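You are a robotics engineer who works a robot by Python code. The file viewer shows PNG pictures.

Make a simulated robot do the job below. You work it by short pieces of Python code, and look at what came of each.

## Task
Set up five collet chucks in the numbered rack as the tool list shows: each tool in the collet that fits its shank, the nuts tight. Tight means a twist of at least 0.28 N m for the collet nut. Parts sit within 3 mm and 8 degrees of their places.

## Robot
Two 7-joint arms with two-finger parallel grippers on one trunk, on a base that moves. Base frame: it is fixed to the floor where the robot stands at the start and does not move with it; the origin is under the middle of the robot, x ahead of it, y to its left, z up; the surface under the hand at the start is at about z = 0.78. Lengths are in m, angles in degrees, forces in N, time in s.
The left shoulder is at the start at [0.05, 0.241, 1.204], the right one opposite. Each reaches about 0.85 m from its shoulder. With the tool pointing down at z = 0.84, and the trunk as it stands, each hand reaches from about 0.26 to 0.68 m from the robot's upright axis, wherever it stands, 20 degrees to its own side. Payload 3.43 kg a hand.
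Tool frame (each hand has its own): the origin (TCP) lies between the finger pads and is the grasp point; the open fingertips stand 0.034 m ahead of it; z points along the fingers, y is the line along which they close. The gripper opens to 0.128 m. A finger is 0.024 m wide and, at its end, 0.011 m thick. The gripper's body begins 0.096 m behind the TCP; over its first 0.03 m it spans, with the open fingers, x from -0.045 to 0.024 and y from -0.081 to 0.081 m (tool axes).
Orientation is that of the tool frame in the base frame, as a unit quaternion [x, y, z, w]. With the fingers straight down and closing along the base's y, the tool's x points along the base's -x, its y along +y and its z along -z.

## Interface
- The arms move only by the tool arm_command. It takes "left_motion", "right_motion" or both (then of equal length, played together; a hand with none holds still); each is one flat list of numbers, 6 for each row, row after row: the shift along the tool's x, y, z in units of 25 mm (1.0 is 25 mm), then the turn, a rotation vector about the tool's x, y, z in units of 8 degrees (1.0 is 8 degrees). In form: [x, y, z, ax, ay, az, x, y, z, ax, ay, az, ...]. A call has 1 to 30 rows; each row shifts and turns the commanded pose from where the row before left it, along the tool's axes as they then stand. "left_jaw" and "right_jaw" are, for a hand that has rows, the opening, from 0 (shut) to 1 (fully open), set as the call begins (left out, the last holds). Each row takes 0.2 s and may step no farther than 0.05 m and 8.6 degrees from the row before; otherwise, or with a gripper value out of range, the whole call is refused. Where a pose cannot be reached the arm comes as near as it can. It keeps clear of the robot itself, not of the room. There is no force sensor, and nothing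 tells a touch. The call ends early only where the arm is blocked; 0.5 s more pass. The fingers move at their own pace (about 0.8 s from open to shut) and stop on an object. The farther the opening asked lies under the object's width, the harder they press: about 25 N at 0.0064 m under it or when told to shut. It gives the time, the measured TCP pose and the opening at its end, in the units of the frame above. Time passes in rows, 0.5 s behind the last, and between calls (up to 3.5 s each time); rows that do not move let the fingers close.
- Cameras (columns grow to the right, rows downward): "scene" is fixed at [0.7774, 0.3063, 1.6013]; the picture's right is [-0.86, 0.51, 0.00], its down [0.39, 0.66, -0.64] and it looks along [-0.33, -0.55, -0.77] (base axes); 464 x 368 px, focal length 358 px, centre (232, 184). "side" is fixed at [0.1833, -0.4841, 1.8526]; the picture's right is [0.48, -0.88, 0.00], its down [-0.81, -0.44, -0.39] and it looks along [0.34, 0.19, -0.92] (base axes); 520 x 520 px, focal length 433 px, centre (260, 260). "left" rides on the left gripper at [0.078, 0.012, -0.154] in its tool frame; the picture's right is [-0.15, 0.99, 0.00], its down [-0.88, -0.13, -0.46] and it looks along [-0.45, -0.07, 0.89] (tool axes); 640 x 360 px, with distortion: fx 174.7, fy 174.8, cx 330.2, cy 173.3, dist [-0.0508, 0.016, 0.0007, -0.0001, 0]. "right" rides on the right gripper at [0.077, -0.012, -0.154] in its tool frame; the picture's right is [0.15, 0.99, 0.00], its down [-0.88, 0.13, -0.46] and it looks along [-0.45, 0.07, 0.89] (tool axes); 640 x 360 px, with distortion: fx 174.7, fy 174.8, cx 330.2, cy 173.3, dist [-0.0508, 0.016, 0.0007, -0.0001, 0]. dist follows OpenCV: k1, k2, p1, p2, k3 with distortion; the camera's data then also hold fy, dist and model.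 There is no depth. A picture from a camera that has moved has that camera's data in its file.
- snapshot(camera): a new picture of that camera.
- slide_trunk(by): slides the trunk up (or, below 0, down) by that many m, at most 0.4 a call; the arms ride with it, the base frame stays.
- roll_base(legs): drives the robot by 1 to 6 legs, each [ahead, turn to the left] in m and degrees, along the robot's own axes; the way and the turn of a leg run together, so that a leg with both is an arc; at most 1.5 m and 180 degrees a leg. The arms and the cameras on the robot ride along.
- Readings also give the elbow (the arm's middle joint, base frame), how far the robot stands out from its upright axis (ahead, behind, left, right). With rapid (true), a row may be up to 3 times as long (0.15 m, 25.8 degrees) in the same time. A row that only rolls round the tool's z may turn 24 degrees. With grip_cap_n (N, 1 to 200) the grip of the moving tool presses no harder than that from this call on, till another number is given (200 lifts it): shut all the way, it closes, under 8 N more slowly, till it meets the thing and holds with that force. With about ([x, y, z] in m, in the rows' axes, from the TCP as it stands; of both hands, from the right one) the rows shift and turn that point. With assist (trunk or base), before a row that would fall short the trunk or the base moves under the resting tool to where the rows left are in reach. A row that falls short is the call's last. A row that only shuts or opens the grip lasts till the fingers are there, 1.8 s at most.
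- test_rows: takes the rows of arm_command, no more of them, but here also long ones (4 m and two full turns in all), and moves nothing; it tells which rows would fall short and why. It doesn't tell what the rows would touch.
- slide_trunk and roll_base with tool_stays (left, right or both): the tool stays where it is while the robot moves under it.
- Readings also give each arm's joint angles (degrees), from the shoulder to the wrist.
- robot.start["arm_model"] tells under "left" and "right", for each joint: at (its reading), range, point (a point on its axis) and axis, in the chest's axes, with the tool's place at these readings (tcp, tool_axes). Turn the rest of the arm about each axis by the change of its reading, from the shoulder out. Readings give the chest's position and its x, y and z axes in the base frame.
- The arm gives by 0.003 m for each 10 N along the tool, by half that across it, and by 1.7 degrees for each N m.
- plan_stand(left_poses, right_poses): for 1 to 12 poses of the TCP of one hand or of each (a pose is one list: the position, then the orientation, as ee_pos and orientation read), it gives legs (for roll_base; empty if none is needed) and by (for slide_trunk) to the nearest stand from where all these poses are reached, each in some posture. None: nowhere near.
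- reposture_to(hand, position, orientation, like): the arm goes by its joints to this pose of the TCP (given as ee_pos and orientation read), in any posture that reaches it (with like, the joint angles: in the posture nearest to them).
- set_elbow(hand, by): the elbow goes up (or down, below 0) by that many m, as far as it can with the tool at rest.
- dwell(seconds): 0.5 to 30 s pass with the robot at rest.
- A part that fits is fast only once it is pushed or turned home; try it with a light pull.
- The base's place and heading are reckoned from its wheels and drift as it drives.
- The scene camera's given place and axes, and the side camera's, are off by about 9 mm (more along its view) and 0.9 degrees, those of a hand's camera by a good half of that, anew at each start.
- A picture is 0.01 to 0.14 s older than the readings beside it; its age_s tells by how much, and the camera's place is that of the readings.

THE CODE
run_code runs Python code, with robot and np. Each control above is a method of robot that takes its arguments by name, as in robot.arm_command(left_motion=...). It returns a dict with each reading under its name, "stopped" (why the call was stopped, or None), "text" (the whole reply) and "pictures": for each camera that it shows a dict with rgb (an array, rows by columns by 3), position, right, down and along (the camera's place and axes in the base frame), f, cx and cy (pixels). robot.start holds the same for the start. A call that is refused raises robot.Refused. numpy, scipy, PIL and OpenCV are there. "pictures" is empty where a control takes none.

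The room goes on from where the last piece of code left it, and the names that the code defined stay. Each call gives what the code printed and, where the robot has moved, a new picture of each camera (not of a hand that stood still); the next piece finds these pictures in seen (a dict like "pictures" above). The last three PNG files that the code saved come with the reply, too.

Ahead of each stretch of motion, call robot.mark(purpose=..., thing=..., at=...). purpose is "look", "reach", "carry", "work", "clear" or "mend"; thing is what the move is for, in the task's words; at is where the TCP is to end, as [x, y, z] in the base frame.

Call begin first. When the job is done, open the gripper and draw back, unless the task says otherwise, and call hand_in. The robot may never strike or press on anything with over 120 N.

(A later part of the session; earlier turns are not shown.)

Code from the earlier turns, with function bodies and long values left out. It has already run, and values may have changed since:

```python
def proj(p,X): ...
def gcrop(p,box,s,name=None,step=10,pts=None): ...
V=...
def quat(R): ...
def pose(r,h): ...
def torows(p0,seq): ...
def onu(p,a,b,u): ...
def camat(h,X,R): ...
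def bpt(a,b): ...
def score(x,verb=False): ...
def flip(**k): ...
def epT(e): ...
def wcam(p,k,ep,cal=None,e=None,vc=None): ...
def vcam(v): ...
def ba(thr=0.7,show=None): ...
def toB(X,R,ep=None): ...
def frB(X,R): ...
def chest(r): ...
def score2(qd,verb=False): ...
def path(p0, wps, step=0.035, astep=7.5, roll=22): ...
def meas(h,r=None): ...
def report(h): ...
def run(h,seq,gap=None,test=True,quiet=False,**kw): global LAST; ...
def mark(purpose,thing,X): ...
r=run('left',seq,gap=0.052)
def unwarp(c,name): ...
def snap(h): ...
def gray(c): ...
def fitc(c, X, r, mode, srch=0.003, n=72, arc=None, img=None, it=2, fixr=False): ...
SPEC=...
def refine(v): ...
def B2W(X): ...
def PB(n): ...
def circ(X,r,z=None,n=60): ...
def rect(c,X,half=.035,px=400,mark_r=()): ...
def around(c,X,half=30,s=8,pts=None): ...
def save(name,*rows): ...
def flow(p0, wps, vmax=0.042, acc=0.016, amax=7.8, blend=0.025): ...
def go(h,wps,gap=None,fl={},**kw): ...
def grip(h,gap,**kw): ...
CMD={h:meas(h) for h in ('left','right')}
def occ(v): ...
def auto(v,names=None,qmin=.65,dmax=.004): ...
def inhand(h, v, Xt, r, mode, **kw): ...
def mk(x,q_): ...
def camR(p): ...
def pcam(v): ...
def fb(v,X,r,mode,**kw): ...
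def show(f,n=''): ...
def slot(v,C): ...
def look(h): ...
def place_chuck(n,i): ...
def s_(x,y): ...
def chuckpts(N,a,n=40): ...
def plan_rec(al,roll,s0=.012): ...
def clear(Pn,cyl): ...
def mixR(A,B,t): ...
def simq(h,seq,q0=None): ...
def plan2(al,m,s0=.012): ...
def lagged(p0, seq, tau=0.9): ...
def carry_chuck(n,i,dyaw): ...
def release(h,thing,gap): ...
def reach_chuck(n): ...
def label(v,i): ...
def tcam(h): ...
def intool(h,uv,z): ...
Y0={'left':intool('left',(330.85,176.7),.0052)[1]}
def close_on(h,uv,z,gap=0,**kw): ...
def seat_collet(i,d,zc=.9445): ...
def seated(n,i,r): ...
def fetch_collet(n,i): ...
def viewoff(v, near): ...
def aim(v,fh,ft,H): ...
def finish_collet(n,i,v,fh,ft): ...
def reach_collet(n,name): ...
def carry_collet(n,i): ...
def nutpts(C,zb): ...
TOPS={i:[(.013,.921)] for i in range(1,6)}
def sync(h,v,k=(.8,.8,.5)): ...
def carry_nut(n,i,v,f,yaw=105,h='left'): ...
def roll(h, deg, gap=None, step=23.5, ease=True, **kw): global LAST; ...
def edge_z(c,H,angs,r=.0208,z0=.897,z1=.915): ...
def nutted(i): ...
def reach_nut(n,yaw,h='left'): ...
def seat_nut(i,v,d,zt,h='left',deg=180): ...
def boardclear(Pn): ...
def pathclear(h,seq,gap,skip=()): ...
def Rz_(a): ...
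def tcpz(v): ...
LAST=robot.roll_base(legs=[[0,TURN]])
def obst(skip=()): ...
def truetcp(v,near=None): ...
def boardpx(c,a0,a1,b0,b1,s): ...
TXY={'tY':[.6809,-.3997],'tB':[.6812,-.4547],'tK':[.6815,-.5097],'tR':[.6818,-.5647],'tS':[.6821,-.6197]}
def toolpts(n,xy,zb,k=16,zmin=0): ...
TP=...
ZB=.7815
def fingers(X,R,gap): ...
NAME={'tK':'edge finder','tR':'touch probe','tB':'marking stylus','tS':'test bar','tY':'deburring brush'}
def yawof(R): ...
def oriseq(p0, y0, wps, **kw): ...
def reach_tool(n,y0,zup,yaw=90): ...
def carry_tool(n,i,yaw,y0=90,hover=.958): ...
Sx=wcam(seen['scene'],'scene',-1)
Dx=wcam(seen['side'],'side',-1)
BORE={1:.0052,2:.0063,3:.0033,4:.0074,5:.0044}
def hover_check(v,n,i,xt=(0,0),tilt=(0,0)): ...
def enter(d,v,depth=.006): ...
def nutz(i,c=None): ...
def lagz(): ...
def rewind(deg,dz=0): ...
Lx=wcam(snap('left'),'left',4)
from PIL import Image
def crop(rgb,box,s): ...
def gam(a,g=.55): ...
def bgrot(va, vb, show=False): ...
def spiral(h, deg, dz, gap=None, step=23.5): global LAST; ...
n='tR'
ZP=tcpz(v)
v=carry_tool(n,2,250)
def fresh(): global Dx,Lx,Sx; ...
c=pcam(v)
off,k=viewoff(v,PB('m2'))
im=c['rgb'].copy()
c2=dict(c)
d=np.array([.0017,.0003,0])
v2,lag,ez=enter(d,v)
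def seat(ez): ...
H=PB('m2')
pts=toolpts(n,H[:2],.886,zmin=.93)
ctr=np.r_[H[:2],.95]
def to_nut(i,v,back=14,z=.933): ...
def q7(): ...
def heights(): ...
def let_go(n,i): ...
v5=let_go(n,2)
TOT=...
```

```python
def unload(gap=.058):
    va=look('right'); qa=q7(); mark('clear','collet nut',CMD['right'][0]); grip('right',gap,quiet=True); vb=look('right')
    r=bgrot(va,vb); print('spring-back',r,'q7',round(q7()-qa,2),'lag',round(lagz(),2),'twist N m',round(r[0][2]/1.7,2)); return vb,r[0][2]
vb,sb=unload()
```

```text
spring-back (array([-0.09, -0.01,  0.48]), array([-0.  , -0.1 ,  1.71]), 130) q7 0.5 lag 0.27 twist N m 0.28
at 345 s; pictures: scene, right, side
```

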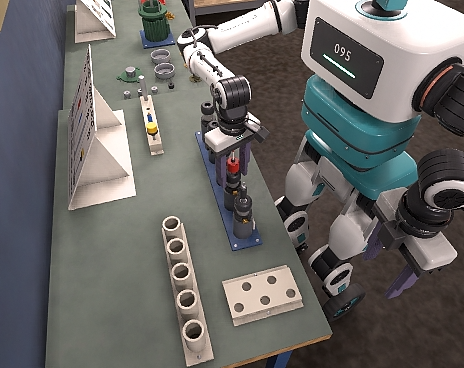

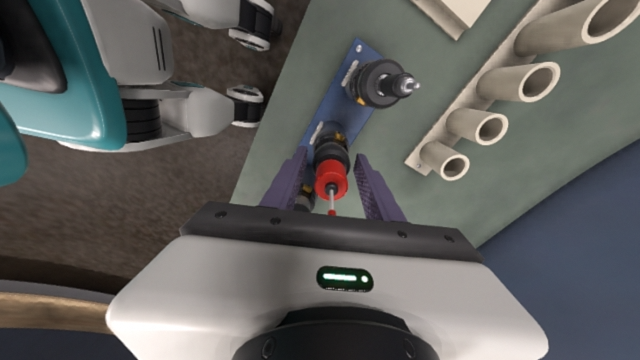

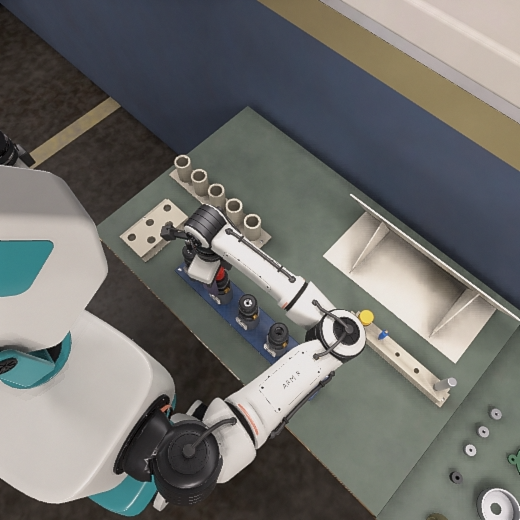

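```python
mark('work','collet nut',CMD['right'][0]-[0,0,.002])
spiral('right',-90,.002)
grip('right',0); print('lag',lagz())
roll('right',90); print('lag',lagz(),heights())
vb,sb=unload()
```

```text
right at [ 0.5004 -0.098   0.9311] err mm [-0.9 -1.8 -0.1] rot [-0.09 -0.03 -0.02] gap 0.058 q [76.4, 23.6, -81.8, 109.7, 79.1, -96.7, 76.8] t 346.3 stopped None
right at [ 0.5004 -0.0979  0.9312] err mm [-0.9 -1.7  0. ] rot [-0.06 -0.14  0.09] gap 0.0422 q [76.4, 23.6, -81.8, 109.7, 79.0, -96.7, 76.8] t 347.4 stopped None
lag 0.09277966412627478
right at [ 0.5    -0.0979  0.9311] err mm [-1.4 -1.7 -0.1] rot [-0.03 -0.09  0.75] gap 0.0416 q [71.0, 22.6, -76.2, 109.7, 75.3, -101.6, 165.0] t 349.0 stopped None
lag 0.7536954889072748 [0.9003, 0.9, 0.9049, 0.9048, 0.9045]
spring-back (array([-0.03,  0.02,  0.34]), array([-0.18,  0.13,  0.09]), 135) q7 0.4 lag 0.27 twist N m 0.2
at 350 s; pictures: scene, side
```

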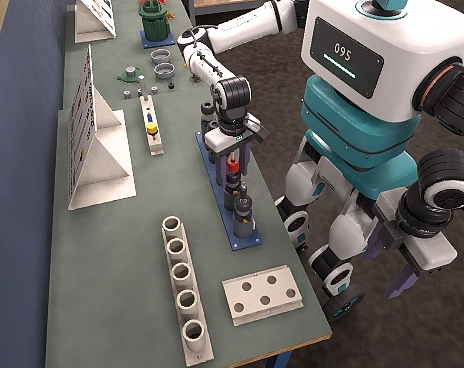

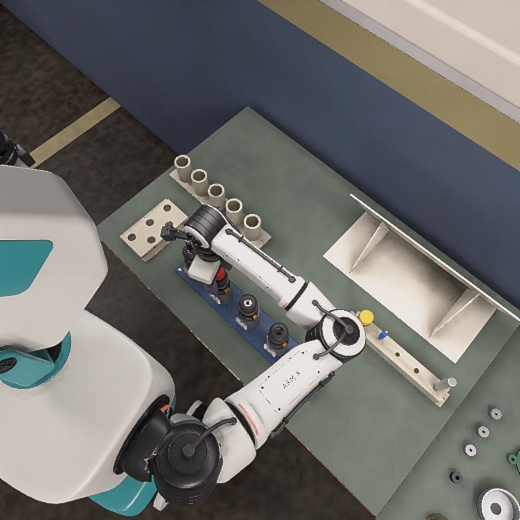

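```python
y0=yawof(CMD['right'][1]); print(y0); assert -90<y0<-40
SKIP=[2]; n='tB'
v=reach_tool(n,y0,1.065)
def pick_view(v,n):
    off,k=viewoff(v,np.r_[TXY[n],.85]); print(off*1000,k,tcpz(v))
    c=pcam(v); pts=toolpts(n,TXY[n]+off[:2],ZB,zmin=.8)
    gcrop(c,(305,130,359,195),14,'a.png',step=5,pts=proj(c,pts)); return off
off=pick_view(v,n)
```

```text
-67.89999999999993
26 clear 0.02849999999999986
right at [ 0.6797 -0.4553  0.8751] err mm [-1.5 -0.6  0.6] rot [0.02 0.01 0.11] gap 0.0579 q [71.9, 67.2, -82.5, 85.7, 83.8, -80.4, -57.1] t 355.2 stopped None
R115 [('sRF', [-1.2, -0.7]), ('sRB', [-0.4, -1.0])]
[-0.6878 -0.893   0.    ] 2 0.875820864513116
at 355 s; pictures: scene, right, side, a.png
```

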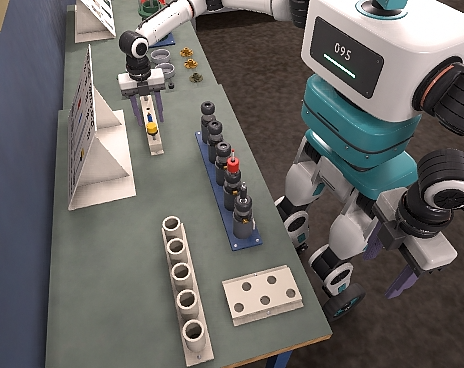

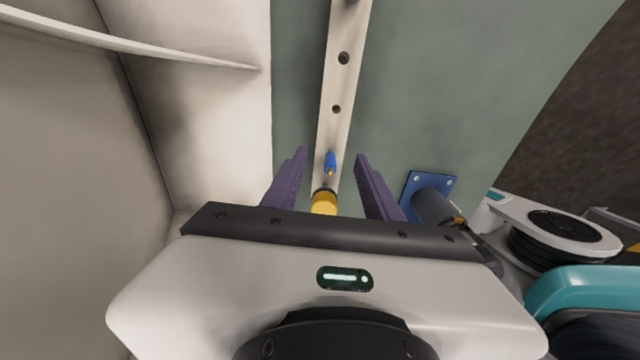

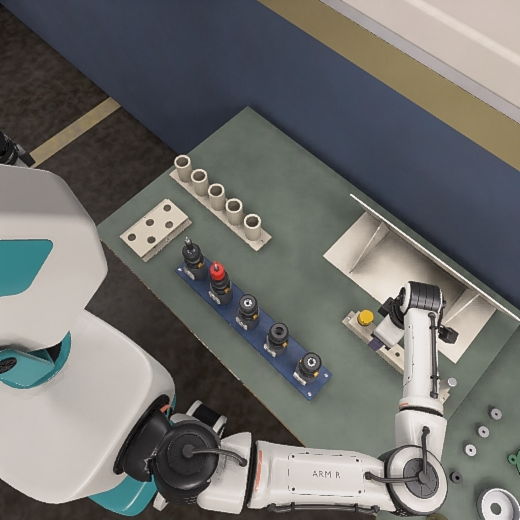

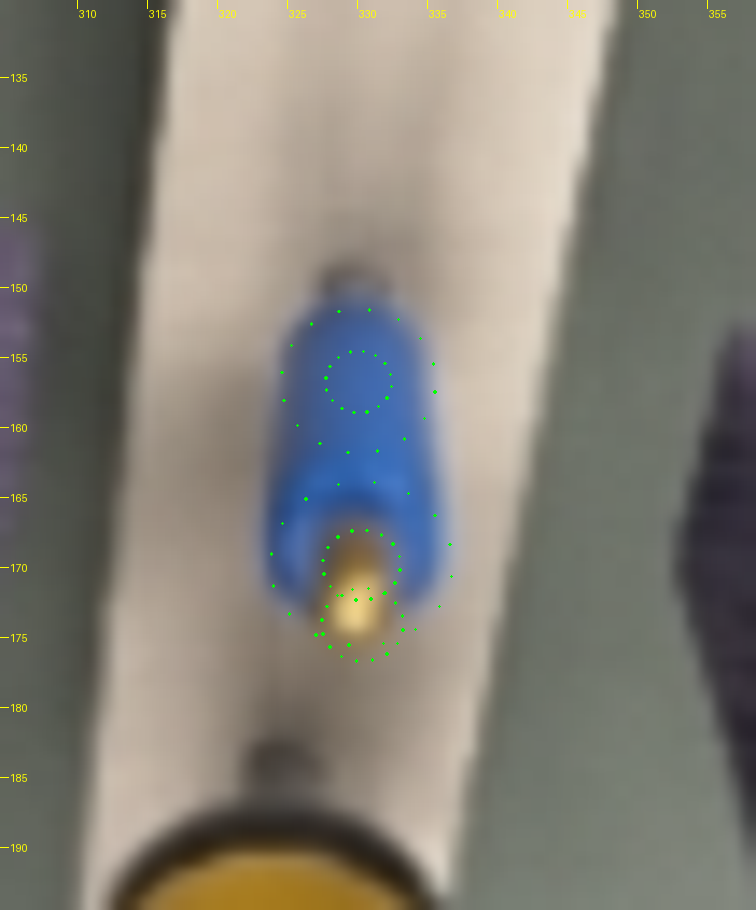

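```python
zg=.8475; uv=proj(pcam(v),B2W([*TXY[n]+off[:2],zg]))[0]+[-.5,-.7]; ZP=tcpz(v); close_on('right',uv,tcpz(v)-zg)
assert .010<LAST['right_finger_gap']<.016
v=carry_tool(n,3,245)
fresh(); d=hover_check(v,n,3)
def zoom(v,i):
    c=pcam(v); off,k=viewoff(v,PB('m%d'%i)); H=PB('m%d'%i)+off; print('map says',H,k)
    pts=np.vstack([circ(H,.016,.9279,32),circ(H,.0092,.9279,24),circ(H,BORE[i],.9192,16)])
    c2=dict(c); c2['rgb']=gam(c['rgb'],.6)
    gcrop(c2,(312,120,350,158),24,'c.png',step=5,pts=proj(c,pts))
zoom(v,3)
```

```text
centre by [1.3 0.7 0. ]
gap 0.018
Traceback (most recent call last):
  File "code115", line 2, in <module>
    assert .010<LAST['right_finger_gap']<.016
           ^^^^^^^^^^^^^^^^^^^^^^^^^^^^^^^^^^
AssertionError
at 356 s; pictures: scene, right, side
```

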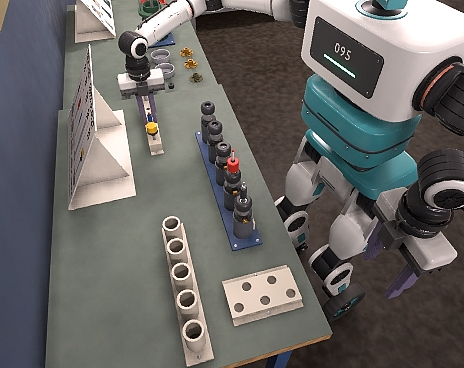

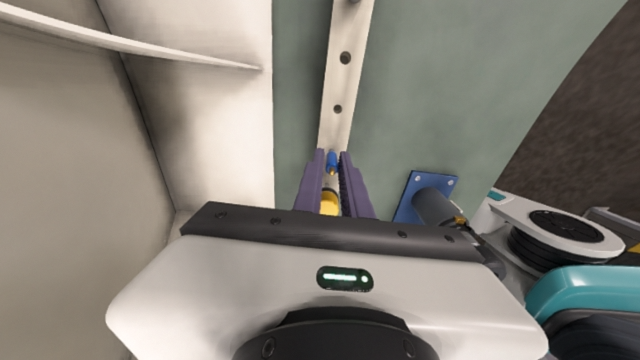

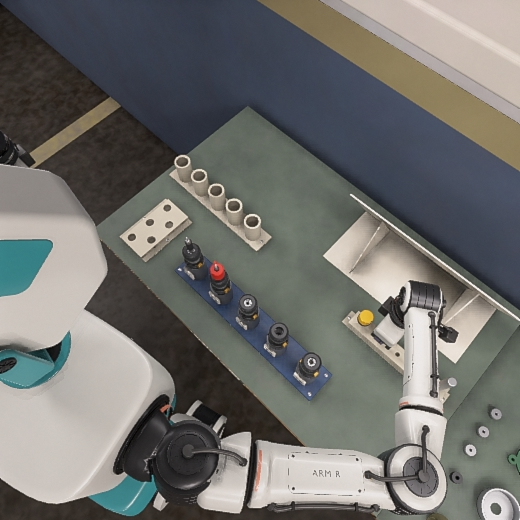

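```python
r=robot.snapshot(camera='right'); print(r['right_finger_gap'],r['time_s']); LAST=r
gcrop(wcam(r['pictures']['right'],'right',3),(305,130,359,195),14,'a.png',step=5)
```

```text
Traceback (most recent call last):
  File "code116", line 1, in <module>
    r=robot.snapshot(camera='right'); print(r['right_finger_gap'],r['time_s']); LAST=r
                                            ~^^^^^^^^^^^^^^^^^^^^
KeyError: 'right_finger_gap'
at 356 s; pictures: none, as the robot has not moved
```

```python
grip('right',0)
assert .010<LAST['right_finger_gap']<.016
v=carry_tool(n,3,245)
fresh(); d=hover_check(v,n,3)
def zoom(v,i):
    c=pcam(v); off,k=viewoff(v,PB('m%d'%i)); H=PB('m%d'%i)+off; print('map says',H,k)
    pts=np.vstack([circ(H,.016,.9279,32),circ(H,.0092,.9279,24),circ(H,BORE[i],.9192,16)])
    c2=dict(c); c2['rgb']=gam(c['rgb'],.6)
    gcrop(c2,(312,120,350,158),24,'c.png',step=5,pts=proj(c,pts))
zoom(v,3)
```

```text
right at [ 0.6817 -0.455   0.8756] err mm [-0.7 -1.   1.1] rot [0.09 0.1  0.04] gap 0.0128 q [71.9, 66.9, -82.4, 85.2, 83.7, -80.5, -57.3] t 356.6 stopped None
24 clear 0.026870051527120672 tip 0.027000000000000024
right at [ 0.4984 -0.192   1.0519] err mm [-1.7 -1.3 -0.4] rot [ 0.16 -0.17  0.01] gap 0.0128 q [93.9, 41.5, -77.3, 121.5, 100.5, -101.3, -149.2] t 361.8 stopped None
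R116 []
bore [ 0.4996 -0.1909  0.9199] r 3.6 q 1.00 [330.4  136.38]
tip [ 0.4995 -0.1918  0.9593] shift [  0.07   0.91 -39.37]
map says [ 0.5    -0.1907  0.9288] 0
at 362 s; pictures: scene, right, side, a.png, b.png, c.png
```

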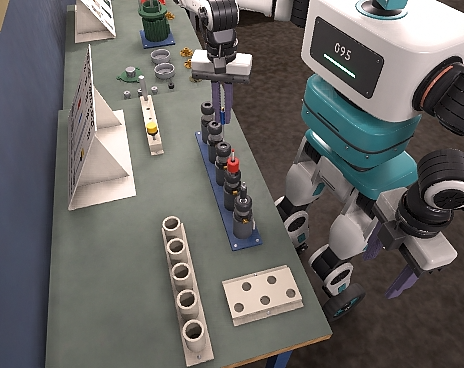

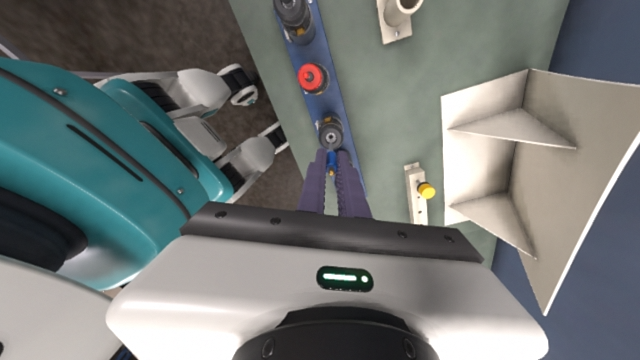

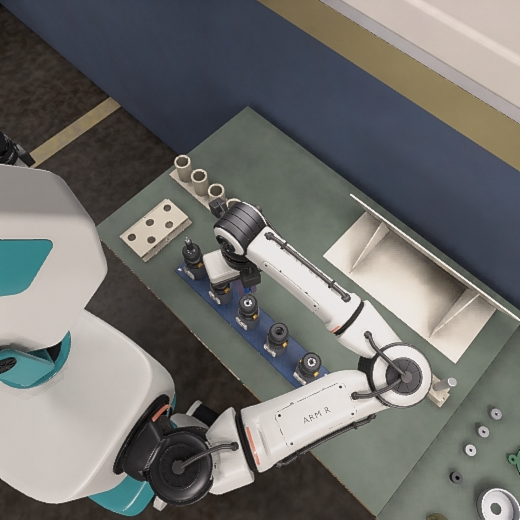

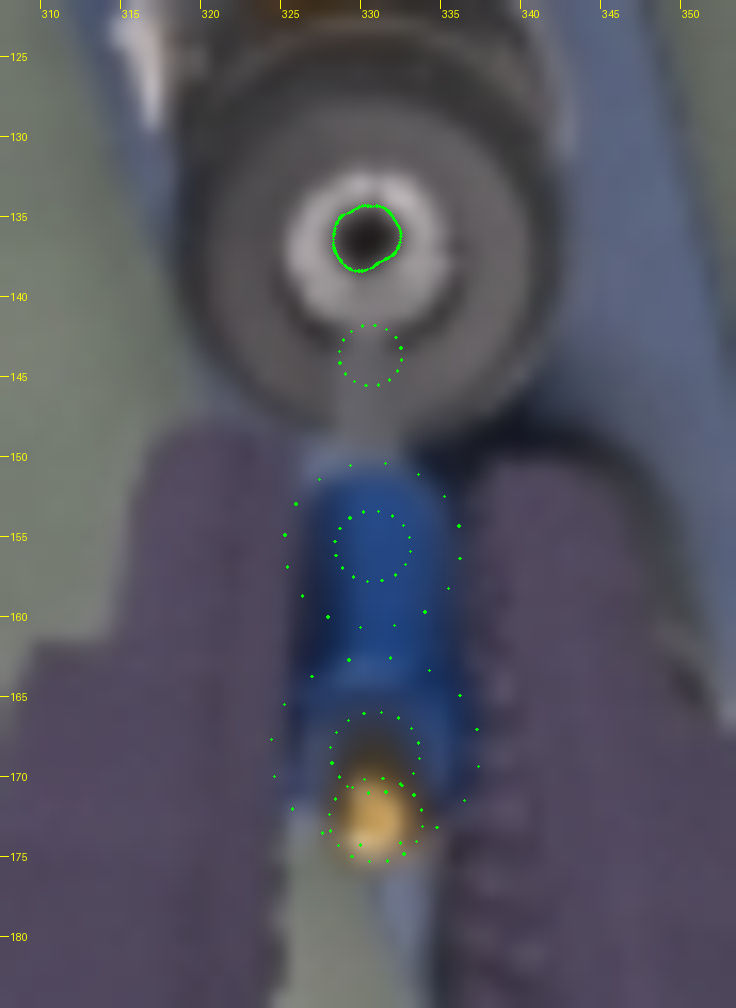

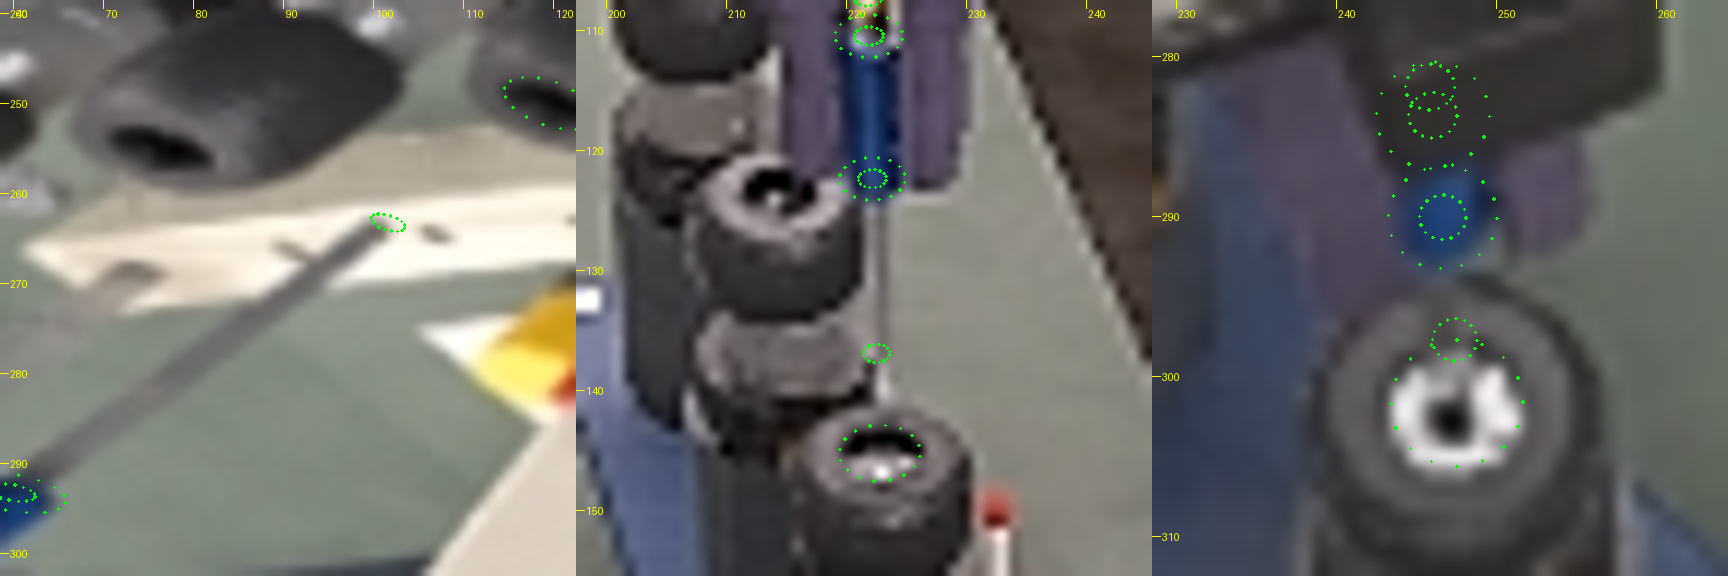

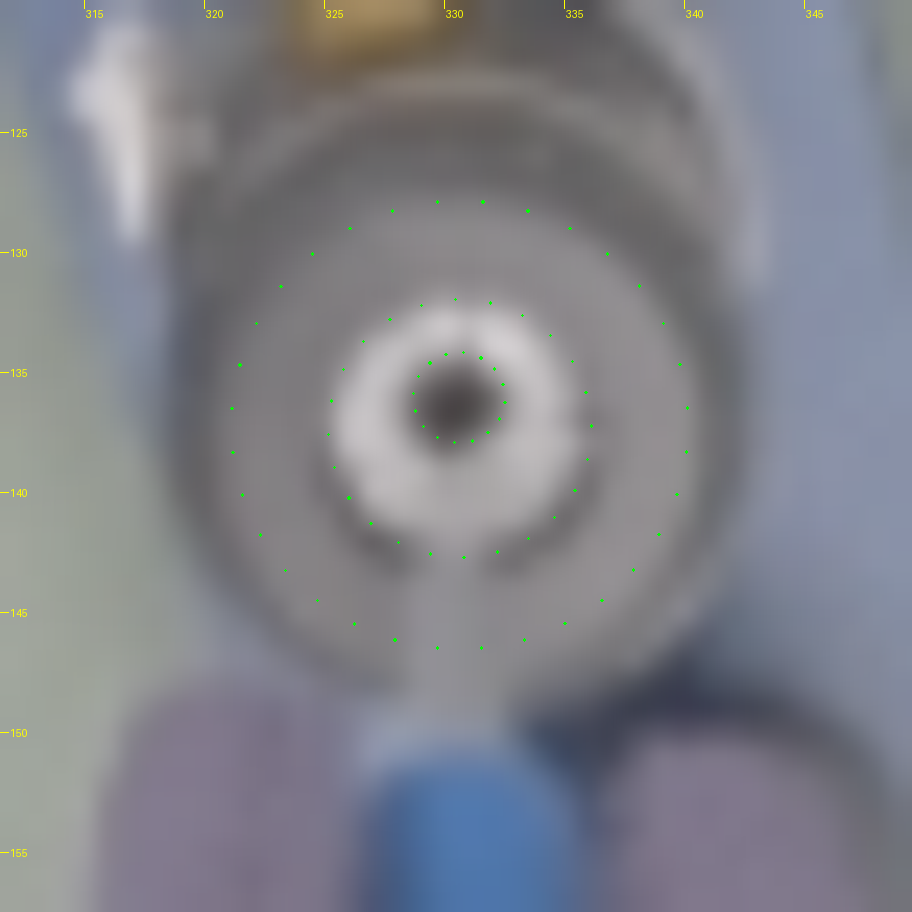

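```python
d=np.array([.0005,.0008,0]); v2,lag,ez=enter(d,v,depth=.007)
if lag<.0025: v3=seat(ez)
def seated_view(n,i):
    fresh(); H=PB('m%d'%i); pts=toolpts(n,H[:2],.886,zmin=.93); ctr=np.r_[H[:2],.95]
    save('b.png',[around(Lx,ctr,32,9,pts)[:576,:576],around(Sx,ctr,24,12,pts),around(Dx,ctr,18,16,pts)])
seated_view(n,3)
ims=[gam(crop(V[w]['p']['rgb'],(312,130,350,185),14),.7) for w in (v,v2,v3)]; Image.fromarray(np.hstack(ims)).save('a.png')
```

```text
right at [ 0.4988 -0.1925  1.0066] err mm [-1.7 -2.6  0.6] rot [ 0.16 -0.17 -0.04] gap 0.0128 q [88.5, 42.2, -80.7, 123.4, 93.5, -97.4, -149.2] t 363.3 stopped None
tip z 0.9122709743942258 held back by mm 0.07097439422576457
right at [ 0.4996 -0.1917  0.9793] err mm [-0.9 -1.8  2. ] rot [ 0.18 -0.   -0.04] gap 0.0128 q [85.3, 42.5, -82.8, 123.7, 89.3, -95.1, -149.6] t 364.6 stopped None
tip z 0.8856922884781778 held back by mm 2.192288478177873
at 365 s; pictures: scene, right, side, b.png, a.png
```

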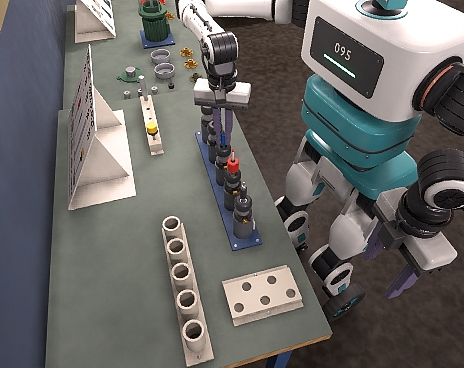

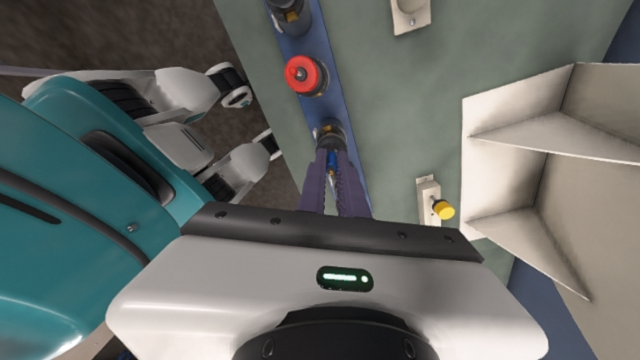

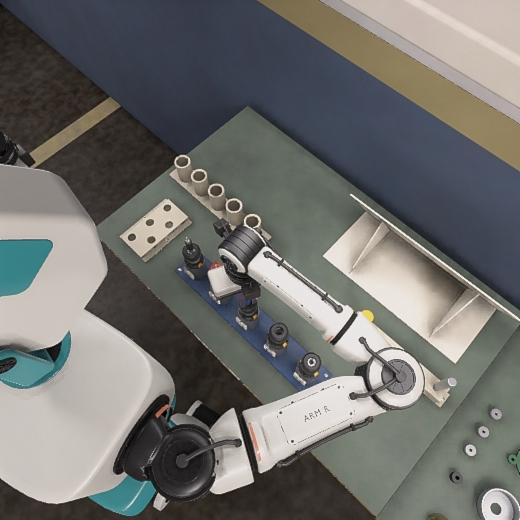

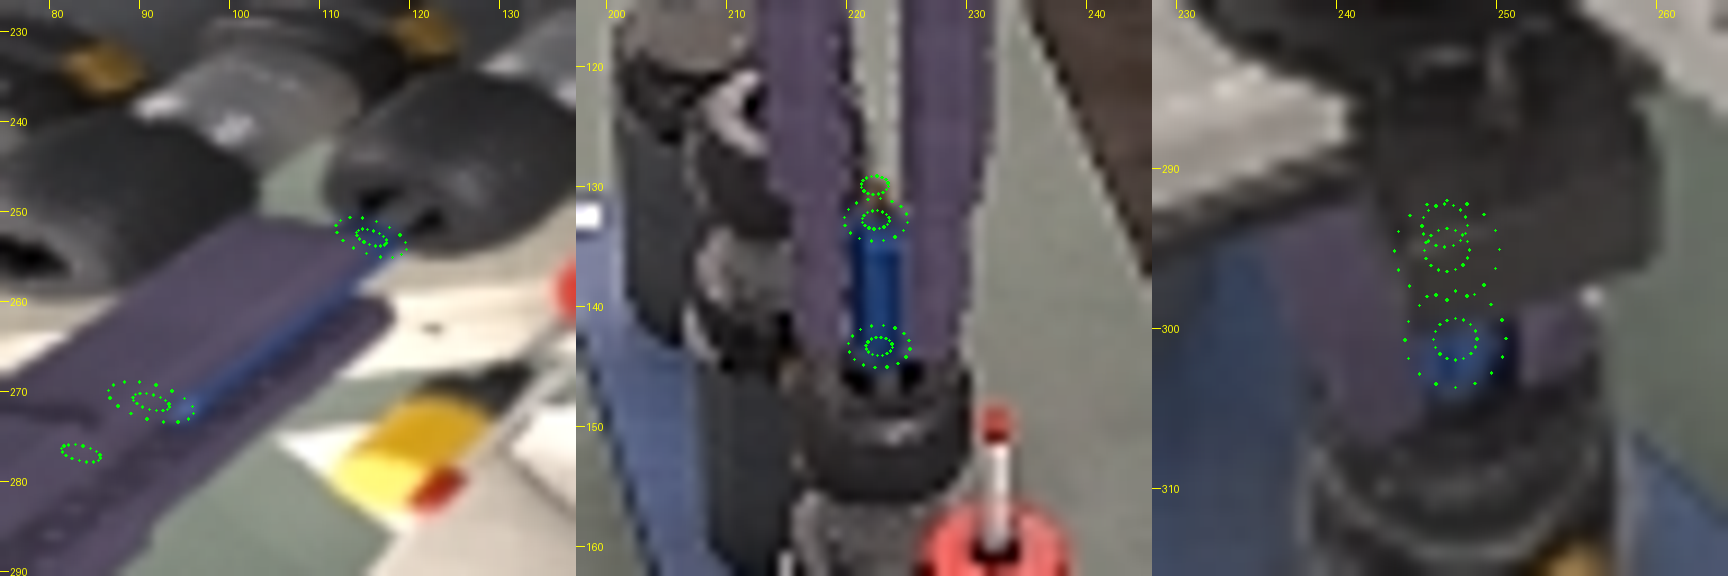

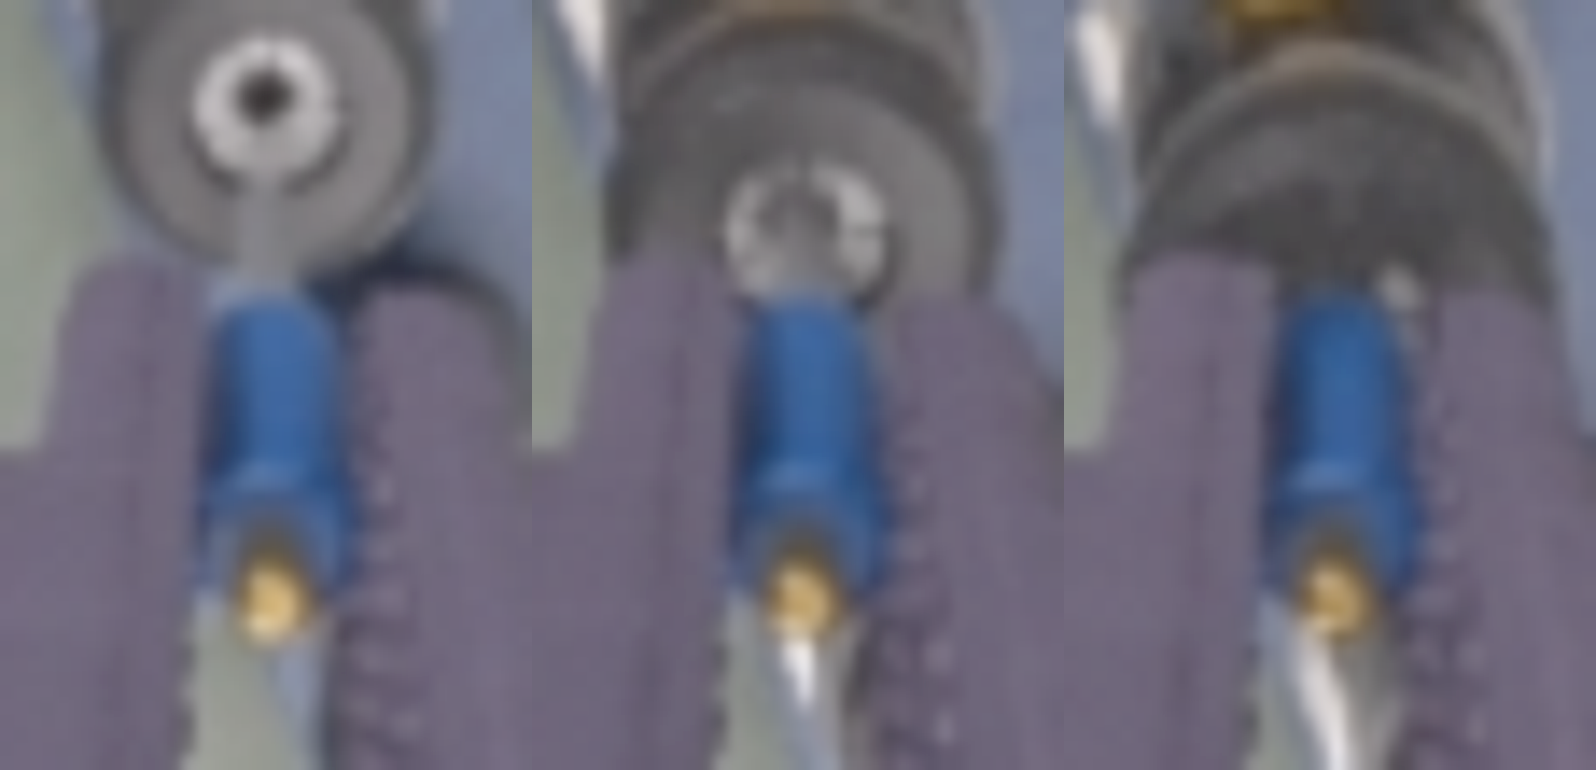

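```python
def to_nut(i,v,back=14,z=.932):
    H=PB('m%d'%i); Xt,_=truetcp(v,H); X0,Re=CMD['right']; Xe=X0+np.r_[(H[:2]-Xt[:2])*.4,z-(X0[2]+ez)]; print('to nut',((Xe-X0)*1000).round(1)); assert np.linalg.norm((Xe-X0)[:2])<.002
    mark('reach','collet nut',Xe)
    go('right',[(Xe,Rz_(back)@Re,.016)],quiet=True); report('right'); e0=lagz()
    mark('work','collet nut',Xe); grip('right',0); return e0
def rundown(i,N=4):
    TOT=180; print(heights())
    for k in range(N):
        if k: rewind(335)
        g0=LAST['right_finger_gap']; roll('right',335); TOT+=335; hs=heights(); print('==',TOT,'lag',round(lagz(),2),'gap',g0,LAST['right_finger_gap'],hs)
        if lagz()>.45 and hs[i-1]<.9005: break
v5=let_go(n,3); print(TOPS[3]); to_nut(3,v5,back=q7()+167); rundown(3)
```

```text
R119 []
[(0.022, 0.931), (0.007, 0.975), (0.005, 0.985)]
to nut [  0.5  -0.4 -45.8]
right at [ 0.4993 -0.1916  0.9328] err mm [-1.7 -1.2  1.3] rot [ 0.11 -0.23  0.22] gap 0.0576 q [81.5, 42.7, -88.0, 123.3, 82.6, -90.2, -167.9] t 367.0 stopped None
right at [ 0.4993 -0.1916  0.9328] err mm [-1.7 -1.2  1.3] rot [ 0.03 -0.15  0.22] gap 0.0424 q [81.5, 42.7, -88.0, 123.2, 82.6, -90.3, -167.9] t 368.2 stopped None
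[0.8998, 0.9, 0.9048, 0.9046, 0.9042]
right at [ 0.5012 -0.1917  0.9312] err mm [ 0.2 -1.3 -0.3] rot [-0.04 -0.09  0.08] gap 0.0424 q [66.4, 40.6, -71.2, 123.2, 76.4, -102.0, 165.0] t 371.8 stopped None
== 515 lag 0.08 gap 0.0424 0.0424 [0.8996, 0.8998, 0.9034, 0.9039, 0.9042]
right at [ 0.5002 -0.1918  0.932 ] err mm [-0.8 -1.4  0.5] rot [-0.13 -0.16  0.13] gap 0.0552 q [81.1, 42.5, -88.1, 123.1, 82.0, -90.2, -167.9] t 376.3 stopped None
gap 0.042 lag 0.2237054613041413
right at [ 0.5005 -0.1921  0.9297] err mm [-0.5 -1.7 -1.8] rot [ 0.06 -0.15  0.08] gap 0.0419 q [67.3, 40.8, -72.4, 123.1, 76.7, -101.1, 165.2] t 381.6 stopped None
== 850 lag 0.08 gap 0.042 0.0419 [0.8998, 0.8999, 0.902, 0.9039, 0.904]
right at [ 0.4995 -0.1917  0.9319] err mm [-1.5 -1.4  0.4] rot [-0.07  0.08  0.22] gap 0.0557 q [82.7, 42.6, -88.8, 123.0, 83.6, -89.9, -167.9] t 386.7 stopped None
gap 0.0413 lag 0.223735928455037
right at [ 0.4994 -0.1921  0.932 ] err mm [-1.6 -1.7  0.5] rot [-0.14 -0.04  0.08] gap 0.0413 q [67.0, 40.6, -72.2, 123.1, 76.6, -101.4, 165.3] t 392.1 stopped None
== 1185 lag 0.08 gap 0.0413 0.0413 [0.9, 0.9, 0.9019, 0.9044, 0.9042]
right at [ 0.4994 -0.1926  0.9307] err mm [-1.7 -2.3 -0.8] rot [-0.12 -0.32  0.38] gap 0.0553 q [81.4, 42.6, -88.0, 123.4, 82.3, -90.5, -167.9] t 397.3 stopped None
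gap 0.0416 lag 0.06486305599346914
right at [ 0.5002 -0.1919  0.9316] err mm [-0.8 -1.5  0.1] rot [-0.14 -0.04  0.24] gap 0.0426 q [67.3, 40.6, -72.0, 123.1, 77.0, -101.5, 165.0] t 402.3 stopped None
== 1520 lag 0.24 gap 0.0416 0.0426 [0.9003, 0.9003, 0.8995, 0.9044, 0.9044]
at 402 s; pictures: scene, right, side
```

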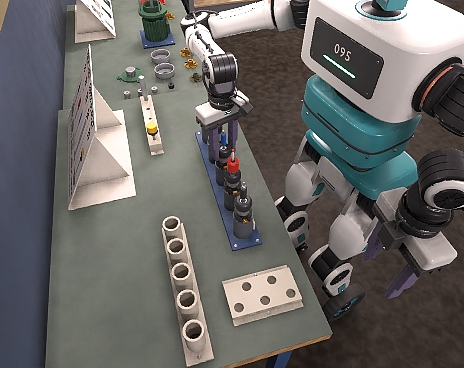

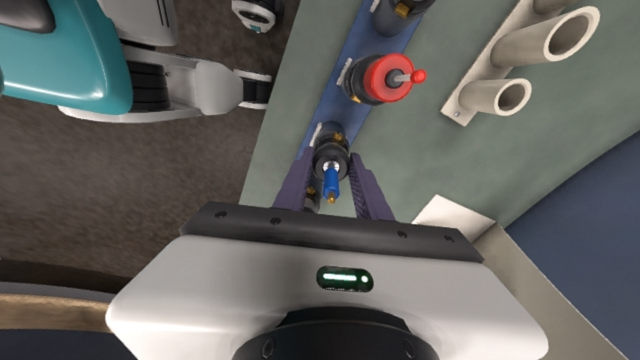

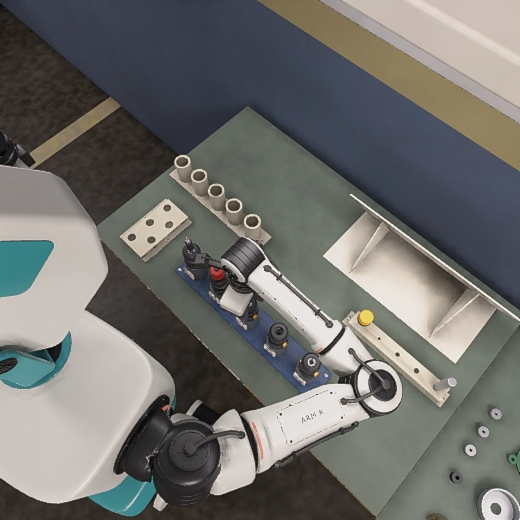

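```python
vb,sb=unload(.055)
mark('work','collet nut',CMD['right'][0])
roll('right',-63); grip('right',0); W_=[look('right')]; print('lag',lagz())
for a in (33,10,10,10):
    roll('right',a,ease=a>20); W_.append(look('right')); print('   lag',round(lagz(),2),'gap',LAST['right_finger_gap'])
print('against unloaded',bgrot(vb,W_[-1]),heights())
```

```text
spring-back (array([-0.07,  0.02,  0.08]), array([ 0.02, -0.41,  1.09]), 143) q7 0.0 lag 0.24 twist N m 0.05
right at [ 0.5001 -0.1926  0.9307] err mm [-0.9 -2.3 -0.8] rot [ 0.03 -0.22 -0.01] gap 0.0554 q [70.6, 41.6, -75.9, 123.3, 78.3, -98.6, 102.8] t 404.3 stopped None
right at [ 0.5003 -0.1925  0.9307] err mm [-0.8 -2.1 -0.8] rot [ 0.03 -0.22 -0.01] gap 0.0425 q [70.6, 41.6, -75.8, 123.3, 78.3, -98.6, 102.8] t 405.5 stopped None
lag -0.009778483015883197
right at [ 0.5002 -0.1922  0.931 ] err mm [-0.8 -1.8 -0.5] rot [-0.01 -0.1   0.33] gap 0.043 q [69.5, 41.1, -74.6, 123.2, 77.9, -99.7, 135.5] t 406.5 stopped None
   lag 0.33 gap 0.043
right at [ 0.5003 -0.192   0.931 ] err mm [-0.8 -1.7 -0.5] rot [-0.02 -0.1   0.15] gap 0.0418 q [68.8, 40.9, -73.7, 123.1, 77.6, -100.3, 145.5] t 407.0 stopped None
   lag 0.15 gap 0.0418
right at [ 0.4999 -0.1907  0.932 ] err mm [-1.1 -0.4  0.5] rot [ 0.12 -0.04  0.72] gap 0.0415 q [68.0, 40.9, -72.9, 123.2, 77.3, -100.8, 154.8] t 407.7 stopped None
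   lag 0.72 gap 0.0415
right at [ 0.5    -0.1909  0.9321] err mm [-1.  -0.5  0.6] rot [0.02 0.01 0.4 ] gap 0.0427 q [67.3, 40.7, -72.0, 123.1, 76.9, -101.4, 164.9] t 408.2 stopped None
   lag 0.4 gap 0.0427
against unloaded (array([ 0.05, -0.02, -1.1 ]), array([-0.08, -0.79, -1.95]), 113) [0.8999, 0.8999, 0.8993, 0.9045, 0.9042]
at 408 s; pictures: scene, side
```

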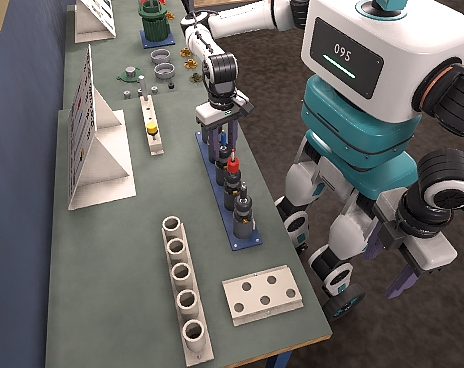

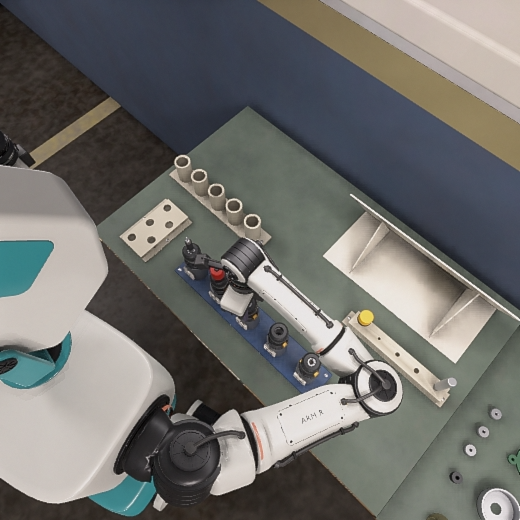

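```python
vb,sb=unload(.058)
y0=yawof(CMD['right'][1]); print(y0); assert -100<y0<-40
SKIP=[3]; n='tS'
v=reach_tool(n,y0,1.048)
off=pick_view(v,n)
```

```text
spring-back (array([-0.09,  0.04,  1.31]), array([-0.1 ,  0.58,  0.56]), 138) q7 0.4 lag -0.08 twist N m 0.77
-72.49999999999989
25 clear 0.03153416105042537
right at [ 0.6811 -0.6205  0.8797] err mm [-1.  -0.8  2.2] rot [-0.24  0.06 -0.05] gap 0.0578 q [66.7, 75.3, -76.8, 66.3, 88.3, -79.2, -85.1] t 414.4 stopped None
R129 []
[0. 0. 0.] 0 0.8797574245481818
at 414 s; pictures: scene, right, side, a.png
```

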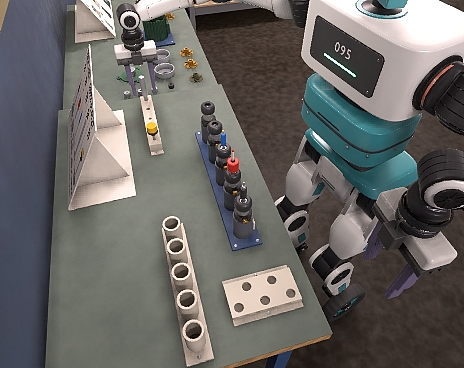

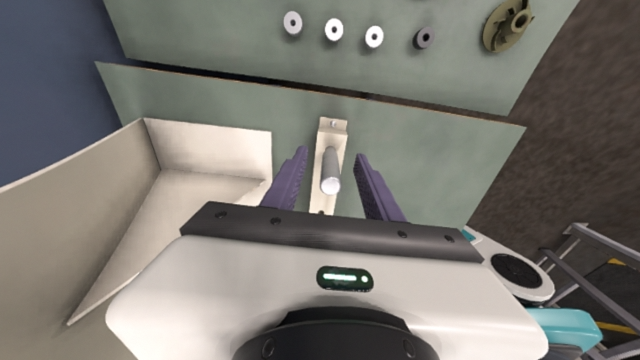

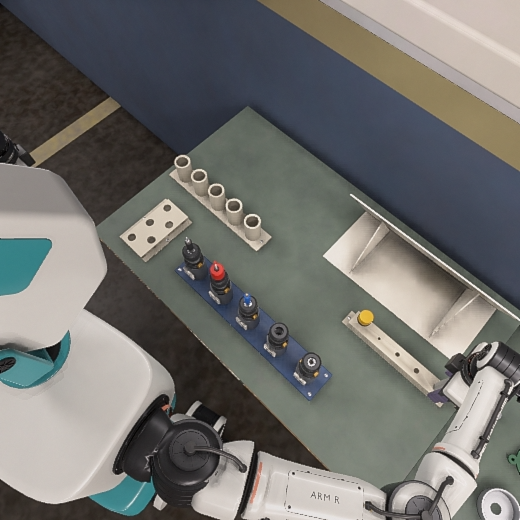

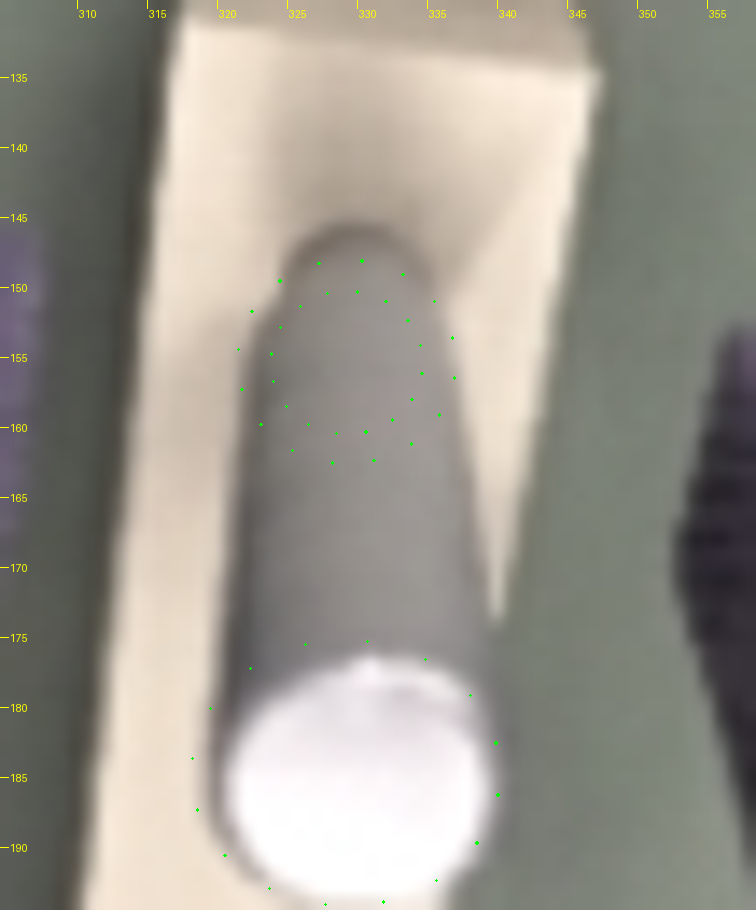

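```python
def close_on(h,uv,z,gap=0,**kw):
    p=intool(h,uv,z); X,R=CMD[h]; d=R@[p[0]*.8,p[1]-Y0[h],0]; print('centre by',(d*1000).round(1)); assert np.linalg.norm(d)<.005
    run(h,[(X+d,R)]*4,gap,test=False,quiet=True,**kw); print('gap',LAST[h+'_finger_gap'])
zg=.855; uv=proj(pcam(v),B2W([*TXY[n]+off[:2],zg]))[0]+[.5,.7]; ZP=tcpz(v)-.0007; close_on('right',uv,tcpz(v)-zg)
if LAST['right_finger_gap']>.0205: grip('right',0)
assert .016<LAST['right_finger_gap']<.0215
v=carry_tool(n,4,230)
fresh(); d=hover_check(v,n,4); zoom(v,4)
```

```text
centre by [1.  1.9 0. ]
gap 0.0194
22 clear 0.03290665383585152 tip 0.026999999999999913
right at [ 0.4991 -0.2871  1.0548] err mm [-1.6 -1.5 -0.7] rot [-0.08 -0.05  0.22] gap 0.0194 q [87.7, 59.9, -68.4, 129.3, 101.7, -106.1, -145.0] t 420.3 stopped None
R130 [('sRB', [-0.7, -2.6]), ('m4', [-0.3, -2.0])]
bore [ 0.5009 -0.2866  0.9194] r 6.5 q 0.69 [330.81 135.27]
tip [ 0.4994 -0.288   0.9579] shift [  1.57   1.36 -38.5 ]
map says [ 0.5005 -0.2876  0.9289] 2
at 420 s; pictures: scene, right, side, a.png, b.png, c.png
```

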